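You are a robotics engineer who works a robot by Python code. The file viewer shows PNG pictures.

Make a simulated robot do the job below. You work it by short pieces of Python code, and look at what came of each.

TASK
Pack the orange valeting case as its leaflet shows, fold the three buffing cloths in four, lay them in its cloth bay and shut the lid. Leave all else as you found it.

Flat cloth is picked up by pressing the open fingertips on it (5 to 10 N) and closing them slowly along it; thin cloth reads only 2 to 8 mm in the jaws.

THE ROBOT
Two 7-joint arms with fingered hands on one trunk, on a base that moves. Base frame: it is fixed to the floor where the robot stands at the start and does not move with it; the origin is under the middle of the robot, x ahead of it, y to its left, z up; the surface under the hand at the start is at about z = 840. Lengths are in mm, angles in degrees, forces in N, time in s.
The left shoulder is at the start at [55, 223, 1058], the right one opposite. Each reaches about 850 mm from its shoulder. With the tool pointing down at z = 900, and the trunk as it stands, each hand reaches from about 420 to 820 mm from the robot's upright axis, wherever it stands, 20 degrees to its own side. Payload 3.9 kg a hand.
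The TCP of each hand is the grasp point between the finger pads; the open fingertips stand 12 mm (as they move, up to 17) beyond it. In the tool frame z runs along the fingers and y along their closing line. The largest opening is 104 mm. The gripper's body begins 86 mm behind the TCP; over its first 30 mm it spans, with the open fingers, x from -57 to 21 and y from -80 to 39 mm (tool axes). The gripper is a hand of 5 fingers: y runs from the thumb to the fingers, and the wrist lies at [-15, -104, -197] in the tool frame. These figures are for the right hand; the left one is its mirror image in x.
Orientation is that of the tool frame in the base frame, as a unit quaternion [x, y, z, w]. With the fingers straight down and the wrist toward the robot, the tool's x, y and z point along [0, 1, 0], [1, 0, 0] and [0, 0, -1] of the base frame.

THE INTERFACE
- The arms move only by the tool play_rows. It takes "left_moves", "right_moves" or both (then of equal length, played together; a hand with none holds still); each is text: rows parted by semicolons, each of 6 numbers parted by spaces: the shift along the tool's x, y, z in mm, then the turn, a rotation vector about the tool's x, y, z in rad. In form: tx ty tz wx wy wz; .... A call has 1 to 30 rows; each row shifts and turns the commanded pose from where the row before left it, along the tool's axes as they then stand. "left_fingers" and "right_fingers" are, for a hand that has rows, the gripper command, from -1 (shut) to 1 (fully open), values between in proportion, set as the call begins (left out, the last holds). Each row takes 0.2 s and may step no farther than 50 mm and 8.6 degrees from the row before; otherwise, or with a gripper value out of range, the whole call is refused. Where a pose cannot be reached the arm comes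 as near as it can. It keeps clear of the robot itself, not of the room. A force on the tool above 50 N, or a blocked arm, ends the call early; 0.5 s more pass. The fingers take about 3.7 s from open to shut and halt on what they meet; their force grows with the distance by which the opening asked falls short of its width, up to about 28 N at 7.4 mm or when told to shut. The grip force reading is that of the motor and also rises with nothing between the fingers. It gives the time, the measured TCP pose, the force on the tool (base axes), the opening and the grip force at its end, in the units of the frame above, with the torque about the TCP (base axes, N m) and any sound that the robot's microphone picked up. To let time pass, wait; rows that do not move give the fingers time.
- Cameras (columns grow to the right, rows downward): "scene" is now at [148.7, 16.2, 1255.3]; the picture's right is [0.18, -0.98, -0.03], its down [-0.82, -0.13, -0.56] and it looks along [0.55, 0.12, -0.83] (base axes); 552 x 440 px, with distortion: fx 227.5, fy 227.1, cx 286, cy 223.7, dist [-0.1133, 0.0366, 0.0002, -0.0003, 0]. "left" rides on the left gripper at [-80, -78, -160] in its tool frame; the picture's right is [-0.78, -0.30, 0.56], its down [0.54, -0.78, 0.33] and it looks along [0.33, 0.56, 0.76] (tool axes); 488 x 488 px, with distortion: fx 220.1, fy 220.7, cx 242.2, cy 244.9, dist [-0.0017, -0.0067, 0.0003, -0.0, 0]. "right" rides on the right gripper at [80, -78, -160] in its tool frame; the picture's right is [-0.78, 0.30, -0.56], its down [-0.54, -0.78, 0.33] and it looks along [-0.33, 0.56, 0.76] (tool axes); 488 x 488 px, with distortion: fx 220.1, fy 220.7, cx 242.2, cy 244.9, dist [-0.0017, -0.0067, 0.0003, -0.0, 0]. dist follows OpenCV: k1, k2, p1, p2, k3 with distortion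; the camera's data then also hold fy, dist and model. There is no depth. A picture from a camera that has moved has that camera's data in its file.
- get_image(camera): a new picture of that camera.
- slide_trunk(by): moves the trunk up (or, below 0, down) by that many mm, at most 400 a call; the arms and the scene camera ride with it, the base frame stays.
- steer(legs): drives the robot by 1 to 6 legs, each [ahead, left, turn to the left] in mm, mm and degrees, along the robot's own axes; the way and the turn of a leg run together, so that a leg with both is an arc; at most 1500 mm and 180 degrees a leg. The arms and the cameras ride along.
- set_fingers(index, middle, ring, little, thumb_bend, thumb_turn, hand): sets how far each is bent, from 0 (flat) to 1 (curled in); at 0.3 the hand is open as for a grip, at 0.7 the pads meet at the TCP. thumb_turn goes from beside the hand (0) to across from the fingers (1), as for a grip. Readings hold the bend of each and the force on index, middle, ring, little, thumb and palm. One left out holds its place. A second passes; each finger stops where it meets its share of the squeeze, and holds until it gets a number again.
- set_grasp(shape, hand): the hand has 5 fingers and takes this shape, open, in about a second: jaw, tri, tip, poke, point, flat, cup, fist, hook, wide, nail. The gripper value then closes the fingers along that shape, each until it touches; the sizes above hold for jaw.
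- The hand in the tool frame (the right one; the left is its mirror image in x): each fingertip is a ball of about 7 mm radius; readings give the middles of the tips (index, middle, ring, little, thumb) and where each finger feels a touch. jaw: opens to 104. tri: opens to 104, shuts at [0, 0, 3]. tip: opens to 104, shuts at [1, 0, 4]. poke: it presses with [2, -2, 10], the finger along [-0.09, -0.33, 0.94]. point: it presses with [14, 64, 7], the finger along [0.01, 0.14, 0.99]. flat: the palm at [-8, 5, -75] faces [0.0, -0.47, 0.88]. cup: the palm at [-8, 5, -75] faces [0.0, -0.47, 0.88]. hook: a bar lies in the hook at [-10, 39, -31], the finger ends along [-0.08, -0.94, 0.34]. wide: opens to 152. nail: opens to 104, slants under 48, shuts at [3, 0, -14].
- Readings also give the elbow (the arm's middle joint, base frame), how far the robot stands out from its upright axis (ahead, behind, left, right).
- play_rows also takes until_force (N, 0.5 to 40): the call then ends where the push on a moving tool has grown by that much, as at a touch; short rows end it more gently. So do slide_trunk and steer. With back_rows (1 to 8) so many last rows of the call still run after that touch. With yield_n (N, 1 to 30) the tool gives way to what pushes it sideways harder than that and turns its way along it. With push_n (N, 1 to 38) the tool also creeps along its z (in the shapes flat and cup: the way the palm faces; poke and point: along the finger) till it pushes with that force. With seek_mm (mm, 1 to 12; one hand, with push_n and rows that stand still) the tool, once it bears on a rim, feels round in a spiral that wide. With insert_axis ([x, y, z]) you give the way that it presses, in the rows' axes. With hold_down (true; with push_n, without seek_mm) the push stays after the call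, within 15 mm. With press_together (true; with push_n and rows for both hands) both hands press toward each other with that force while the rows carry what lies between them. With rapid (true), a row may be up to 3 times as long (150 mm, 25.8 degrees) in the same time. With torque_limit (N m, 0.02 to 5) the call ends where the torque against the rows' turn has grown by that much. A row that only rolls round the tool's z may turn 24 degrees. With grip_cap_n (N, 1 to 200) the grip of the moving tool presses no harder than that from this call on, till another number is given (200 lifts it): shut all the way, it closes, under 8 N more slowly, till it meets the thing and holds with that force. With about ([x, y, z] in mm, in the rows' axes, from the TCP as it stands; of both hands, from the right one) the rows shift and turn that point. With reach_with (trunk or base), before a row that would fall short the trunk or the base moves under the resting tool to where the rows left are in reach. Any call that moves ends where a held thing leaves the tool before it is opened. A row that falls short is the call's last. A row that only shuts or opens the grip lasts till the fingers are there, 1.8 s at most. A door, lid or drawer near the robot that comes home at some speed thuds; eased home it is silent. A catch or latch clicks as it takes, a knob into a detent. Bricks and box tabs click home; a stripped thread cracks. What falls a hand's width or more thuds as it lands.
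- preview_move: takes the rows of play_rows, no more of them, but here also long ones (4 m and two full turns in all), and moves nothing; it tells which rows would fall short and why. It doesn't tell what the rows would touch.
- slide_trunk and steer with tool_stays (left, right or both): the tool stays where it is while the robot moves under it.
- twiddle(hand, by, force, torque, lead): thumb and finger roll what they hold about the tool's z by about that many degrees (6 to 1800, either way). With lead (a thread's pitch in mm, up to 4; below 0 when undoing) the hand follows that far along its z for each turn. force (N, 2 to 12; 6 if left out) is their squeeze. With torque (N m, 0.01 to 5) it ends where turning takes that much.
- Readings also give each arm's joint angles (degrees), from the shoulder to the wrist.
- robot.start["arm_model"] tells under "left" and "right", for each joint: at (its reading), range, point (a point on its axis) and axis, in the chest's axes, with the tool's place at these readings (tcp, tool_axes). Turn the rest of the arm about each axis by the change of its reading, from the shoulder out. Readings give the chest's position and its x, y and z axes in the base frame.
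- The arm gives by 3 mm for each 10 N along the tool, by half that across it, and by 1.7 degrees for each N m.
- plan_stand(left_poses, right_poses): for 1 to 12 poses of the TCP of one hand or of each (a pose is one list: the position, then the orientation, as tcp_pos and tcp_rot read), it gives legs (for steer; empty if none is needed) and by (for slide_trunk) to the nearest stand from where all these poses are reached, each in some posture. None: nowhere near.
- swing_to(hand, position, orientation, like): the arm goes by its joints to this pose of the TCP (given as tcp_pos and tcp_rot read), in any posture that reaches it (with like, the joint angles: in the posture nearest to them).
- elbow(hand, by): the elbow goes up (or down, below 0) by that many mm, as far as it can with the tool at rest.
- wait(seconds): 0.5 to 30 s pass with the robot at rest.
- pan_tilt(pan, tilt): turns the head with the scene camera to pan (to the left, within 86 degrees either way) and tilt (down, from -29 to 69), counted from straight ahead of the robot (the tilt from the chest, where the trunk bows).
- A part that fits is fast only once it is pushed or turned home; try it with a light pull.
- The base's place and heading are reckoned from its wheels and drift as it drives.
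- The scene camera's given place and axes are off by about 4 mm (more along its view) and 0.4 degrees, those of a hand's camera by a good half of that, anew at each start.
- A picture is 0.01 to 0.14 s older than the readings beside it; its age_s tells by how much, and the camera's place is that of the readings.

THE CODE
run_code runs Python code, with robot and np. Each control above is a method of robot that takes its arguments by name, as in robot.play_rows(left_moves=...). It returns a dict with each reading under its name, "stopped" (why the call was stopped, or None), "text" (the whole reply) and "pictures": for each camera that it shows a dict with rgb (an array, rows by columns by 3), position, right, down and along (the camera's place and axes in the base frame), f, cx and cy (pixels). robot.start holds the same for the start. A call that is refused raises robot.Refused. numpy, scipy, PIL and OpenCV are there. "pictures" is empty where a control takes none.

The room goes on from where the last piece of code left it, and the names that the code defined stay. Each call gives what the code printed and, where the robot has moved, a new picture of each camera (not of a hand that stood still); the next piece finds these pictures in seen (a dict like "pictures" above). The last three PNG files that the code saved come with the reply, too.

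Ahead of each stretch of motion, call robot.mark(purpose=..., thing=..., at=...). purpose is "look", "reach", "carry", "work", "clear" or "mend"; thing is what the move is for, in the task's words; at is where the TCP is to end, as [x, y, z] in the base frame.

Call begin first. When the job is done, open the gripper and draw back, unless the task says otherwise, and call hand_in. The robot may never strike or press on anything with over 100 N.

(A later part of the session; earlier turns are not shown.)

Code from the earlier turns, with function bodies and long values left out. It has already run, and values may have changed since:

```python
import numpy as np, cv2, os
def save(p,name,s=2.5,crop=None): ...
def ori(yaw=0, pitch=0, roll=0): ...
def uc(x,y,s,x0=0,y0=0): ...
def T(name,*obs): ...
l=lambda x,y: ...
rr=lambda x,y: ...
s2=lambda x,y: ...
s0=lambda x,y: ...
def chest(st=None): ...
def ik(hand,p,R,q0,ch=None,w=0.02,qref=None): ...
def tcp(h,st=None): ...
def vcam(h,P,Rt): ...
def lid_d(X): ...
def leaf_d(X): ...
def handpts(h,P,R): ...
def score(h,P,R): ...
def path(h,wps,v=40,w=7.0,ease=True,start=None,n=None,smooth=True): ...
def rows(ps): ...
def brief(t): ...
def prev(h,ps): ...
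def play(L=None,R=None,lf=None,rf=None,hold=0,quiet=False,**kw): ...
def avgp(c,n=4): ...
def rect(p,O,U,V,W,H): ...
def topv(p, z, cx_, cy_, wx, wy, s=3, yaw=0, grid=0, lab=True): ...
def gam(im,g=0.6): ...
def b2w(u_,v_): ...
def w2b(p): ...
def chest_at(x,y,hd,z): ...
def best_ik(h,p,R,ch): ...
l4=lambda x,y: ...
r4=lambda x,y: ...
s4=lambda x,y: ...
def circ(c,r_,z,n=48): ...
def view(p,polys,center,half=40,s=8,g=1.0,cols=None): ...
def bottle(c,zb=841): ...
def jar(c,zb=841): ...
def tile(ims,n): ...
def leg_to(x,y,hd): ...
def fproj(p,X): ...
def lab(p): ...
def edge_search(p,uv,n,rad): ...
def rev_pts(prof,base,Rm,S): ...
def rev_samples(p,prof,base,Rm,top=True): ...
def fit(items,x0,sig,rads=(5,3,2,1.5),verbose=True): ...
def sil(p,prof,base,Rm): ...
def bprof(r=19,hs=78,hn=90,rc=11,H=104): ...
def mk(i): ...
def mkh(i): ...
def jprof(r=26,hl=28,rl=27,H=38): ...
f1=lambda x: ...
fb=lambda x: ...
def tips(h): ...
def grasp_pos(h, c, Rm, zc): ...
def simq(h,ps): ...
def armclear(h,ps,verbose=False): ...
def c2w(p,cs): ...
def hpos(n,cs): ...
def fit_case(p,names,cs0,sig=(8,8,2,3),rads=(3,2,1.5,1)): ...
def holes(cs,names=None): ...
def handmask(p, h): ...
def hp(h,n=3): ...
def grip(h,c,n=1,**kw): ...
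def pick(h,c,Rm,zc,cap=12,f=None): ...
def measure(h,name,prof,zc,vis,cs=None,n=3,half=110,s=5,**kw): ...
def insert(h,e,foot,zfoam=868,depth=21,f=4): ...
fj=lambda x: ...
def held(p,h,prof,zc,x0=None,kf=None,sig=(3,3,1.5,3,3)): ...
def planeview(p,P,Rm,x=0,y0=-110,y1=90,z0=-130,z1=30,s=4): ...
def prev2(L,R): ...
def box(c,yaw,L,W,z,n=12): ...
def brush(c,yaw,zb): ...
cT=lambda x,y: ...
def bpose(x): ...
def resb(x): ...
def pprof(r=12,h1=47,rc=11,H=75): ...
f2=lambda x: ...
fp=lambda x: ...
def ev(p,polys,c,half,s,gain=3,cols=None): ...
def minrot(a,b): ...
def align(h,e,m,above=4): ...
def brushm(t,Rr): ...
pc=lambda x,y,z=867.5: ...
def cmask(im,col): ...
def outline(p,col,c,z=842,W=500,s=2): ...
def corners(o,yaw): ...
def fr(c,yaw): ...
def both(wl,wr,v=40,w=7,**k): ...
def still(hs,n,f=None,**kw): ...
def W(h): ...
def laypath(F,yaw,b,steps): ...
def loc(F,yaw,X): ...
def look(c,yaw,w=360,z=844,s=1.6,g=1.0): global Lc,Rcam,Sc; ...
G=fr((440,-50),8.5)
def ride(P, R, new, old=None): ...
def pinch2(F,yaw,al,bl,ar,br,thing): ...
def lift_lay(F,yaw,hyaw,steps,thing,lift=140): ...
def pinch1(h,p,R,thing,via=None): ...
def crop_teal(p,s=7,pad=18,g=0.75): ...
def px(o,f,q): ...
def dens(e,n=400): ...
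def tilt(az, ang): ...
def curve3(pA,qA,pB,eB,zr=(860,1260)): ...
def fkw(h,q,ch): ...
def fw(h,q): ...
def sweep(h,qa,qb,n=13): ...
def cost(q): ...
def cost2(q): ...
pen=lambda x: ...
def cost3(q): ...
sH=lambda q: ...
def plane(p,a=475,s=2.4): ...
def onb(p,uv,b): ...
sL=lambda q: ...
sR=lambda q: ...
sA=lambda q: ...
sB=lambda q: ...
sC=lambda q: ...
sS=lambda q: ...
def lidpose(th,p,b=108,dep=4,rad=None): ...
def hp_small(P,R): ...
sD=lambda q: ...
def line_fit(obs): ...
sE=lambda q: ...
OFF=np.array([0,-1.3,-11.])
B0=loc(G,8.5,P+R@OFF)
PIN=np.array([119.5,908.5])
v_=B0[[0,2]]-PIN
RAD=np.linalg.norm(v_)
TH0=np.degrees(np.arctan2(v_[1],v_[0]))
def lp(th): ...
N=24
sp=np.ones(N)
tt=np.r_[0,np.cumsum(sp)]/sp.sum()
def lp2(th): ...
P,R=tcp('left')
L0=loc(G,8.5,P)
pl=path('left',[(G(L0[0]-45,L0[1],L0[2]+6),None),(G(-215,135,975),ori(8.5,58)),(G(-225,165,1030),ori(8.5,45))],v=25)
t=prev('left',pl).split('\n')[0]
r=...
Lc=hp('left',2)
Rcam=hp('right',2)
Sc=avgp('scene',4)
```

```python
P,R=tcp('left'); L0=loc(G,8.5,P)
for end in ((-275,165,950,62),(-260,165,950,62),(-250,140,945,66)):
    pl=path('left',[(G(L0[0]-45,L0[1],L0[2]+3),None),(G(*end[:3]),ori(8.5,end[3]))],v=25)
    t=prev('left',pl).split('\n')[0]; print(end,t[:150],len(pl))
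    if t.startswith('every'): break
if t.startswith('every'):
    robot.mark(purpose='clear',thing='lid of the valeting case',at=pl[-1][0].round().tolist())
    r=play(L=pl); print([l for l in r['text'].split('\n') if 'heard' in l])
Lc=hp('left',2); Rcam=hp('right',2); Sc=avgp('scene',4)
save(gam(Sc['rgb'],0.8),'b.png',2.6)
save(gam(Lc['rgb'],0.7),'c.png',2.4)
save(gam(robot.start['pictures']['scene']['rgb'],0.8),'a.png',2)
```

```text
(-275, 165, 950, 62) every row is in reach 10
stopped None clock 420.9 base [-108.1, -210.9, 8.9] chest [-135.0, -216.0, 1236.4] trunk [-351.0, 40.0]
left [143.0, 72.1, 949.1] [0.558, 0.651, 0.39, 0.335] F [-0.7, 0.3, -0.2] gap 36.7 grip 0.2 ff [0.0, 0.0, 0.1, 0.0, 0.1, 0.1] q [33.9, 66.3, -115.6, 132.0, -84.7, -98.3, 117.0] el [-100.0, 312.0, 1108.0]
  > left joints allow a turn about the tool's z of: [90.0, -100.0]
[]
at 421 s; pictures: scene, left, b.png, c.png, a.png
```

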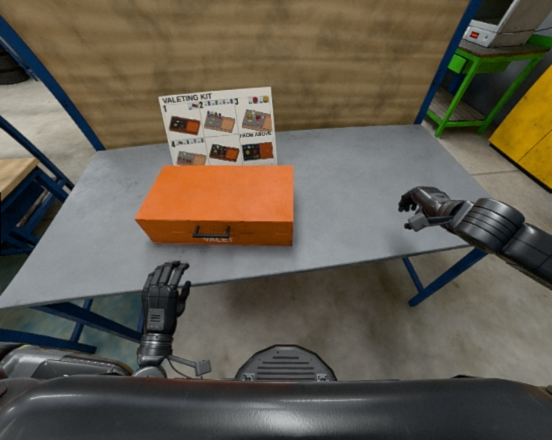

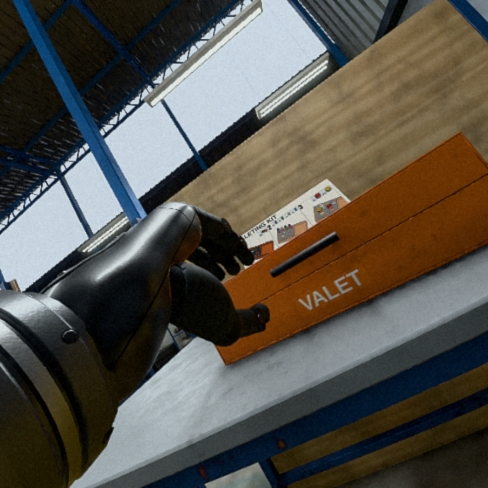

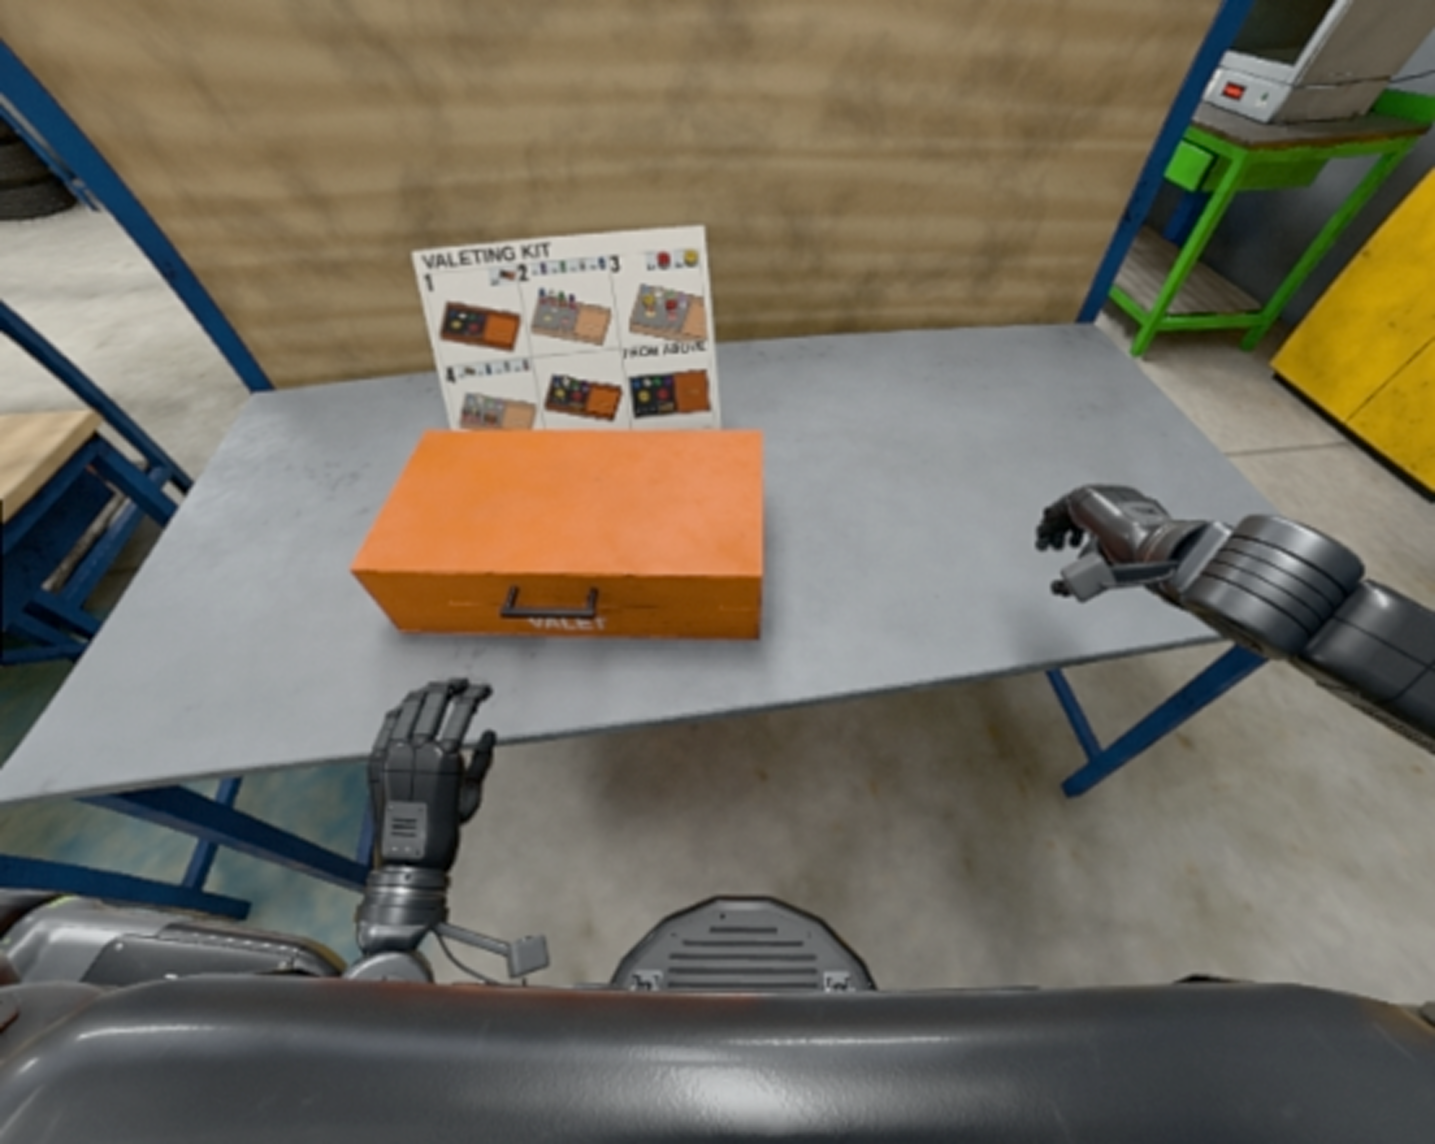

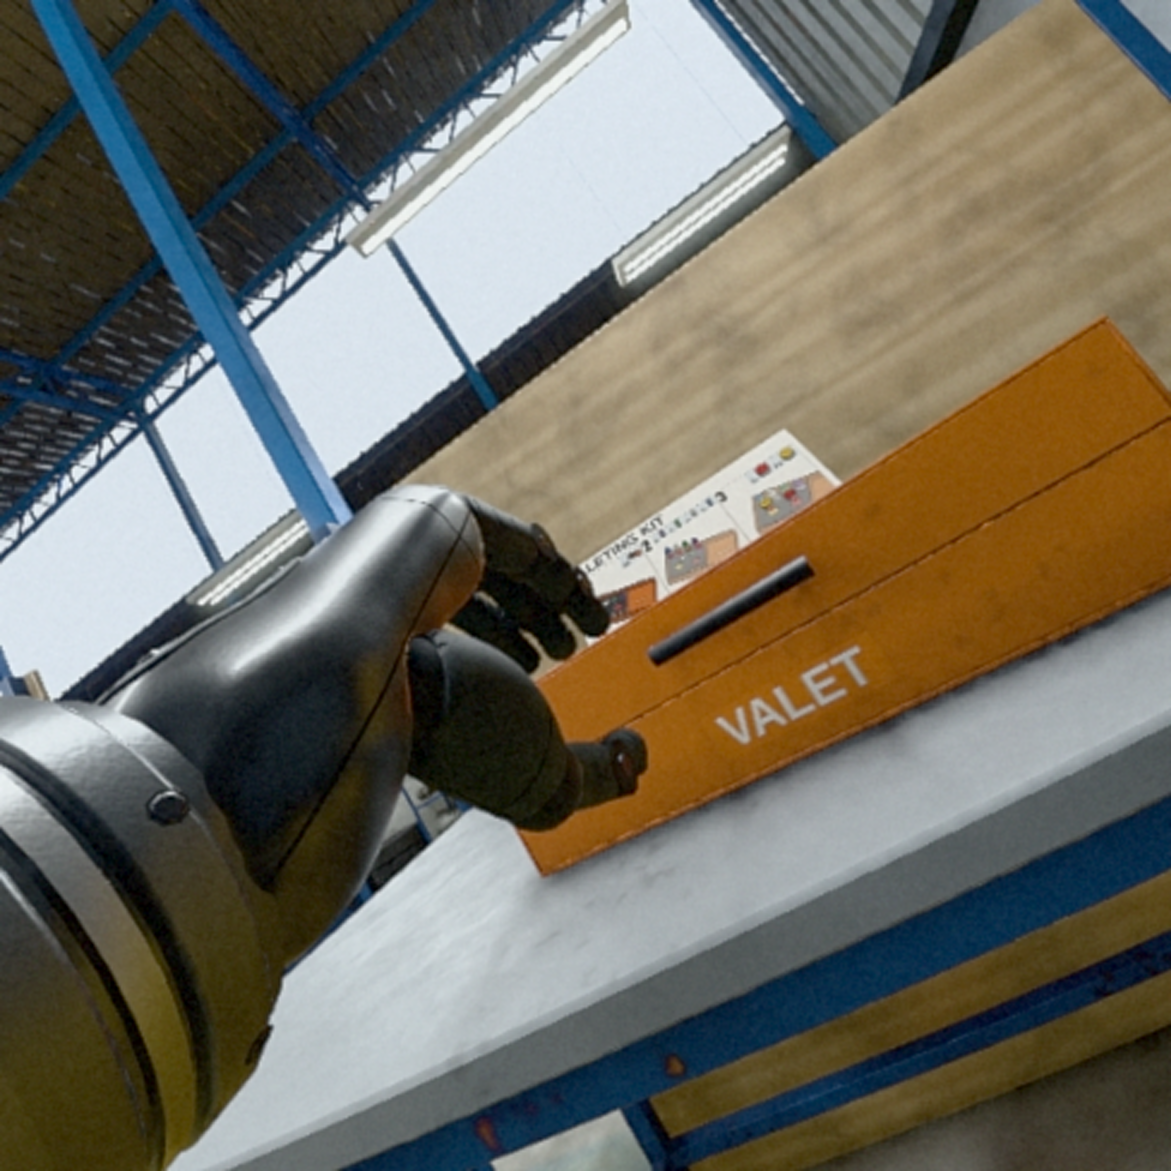

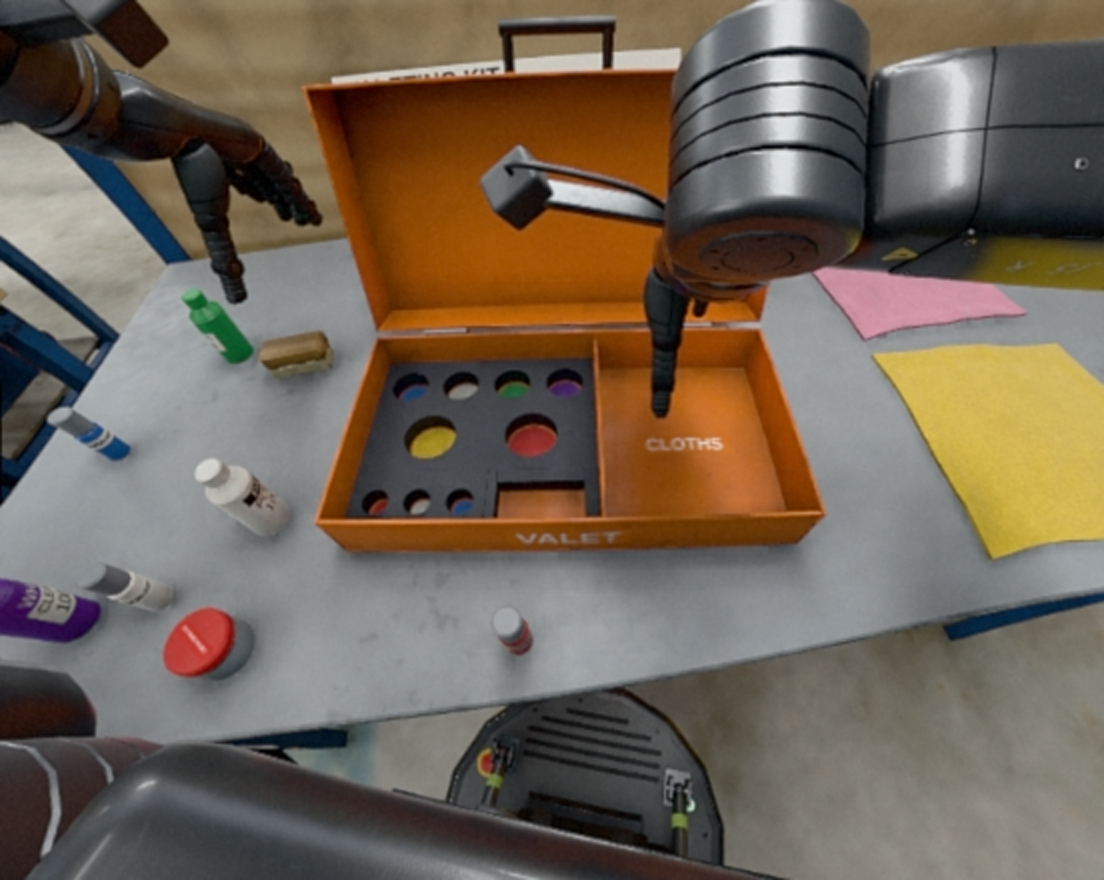

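Request:
hand_in()

```text
Handed in.
```

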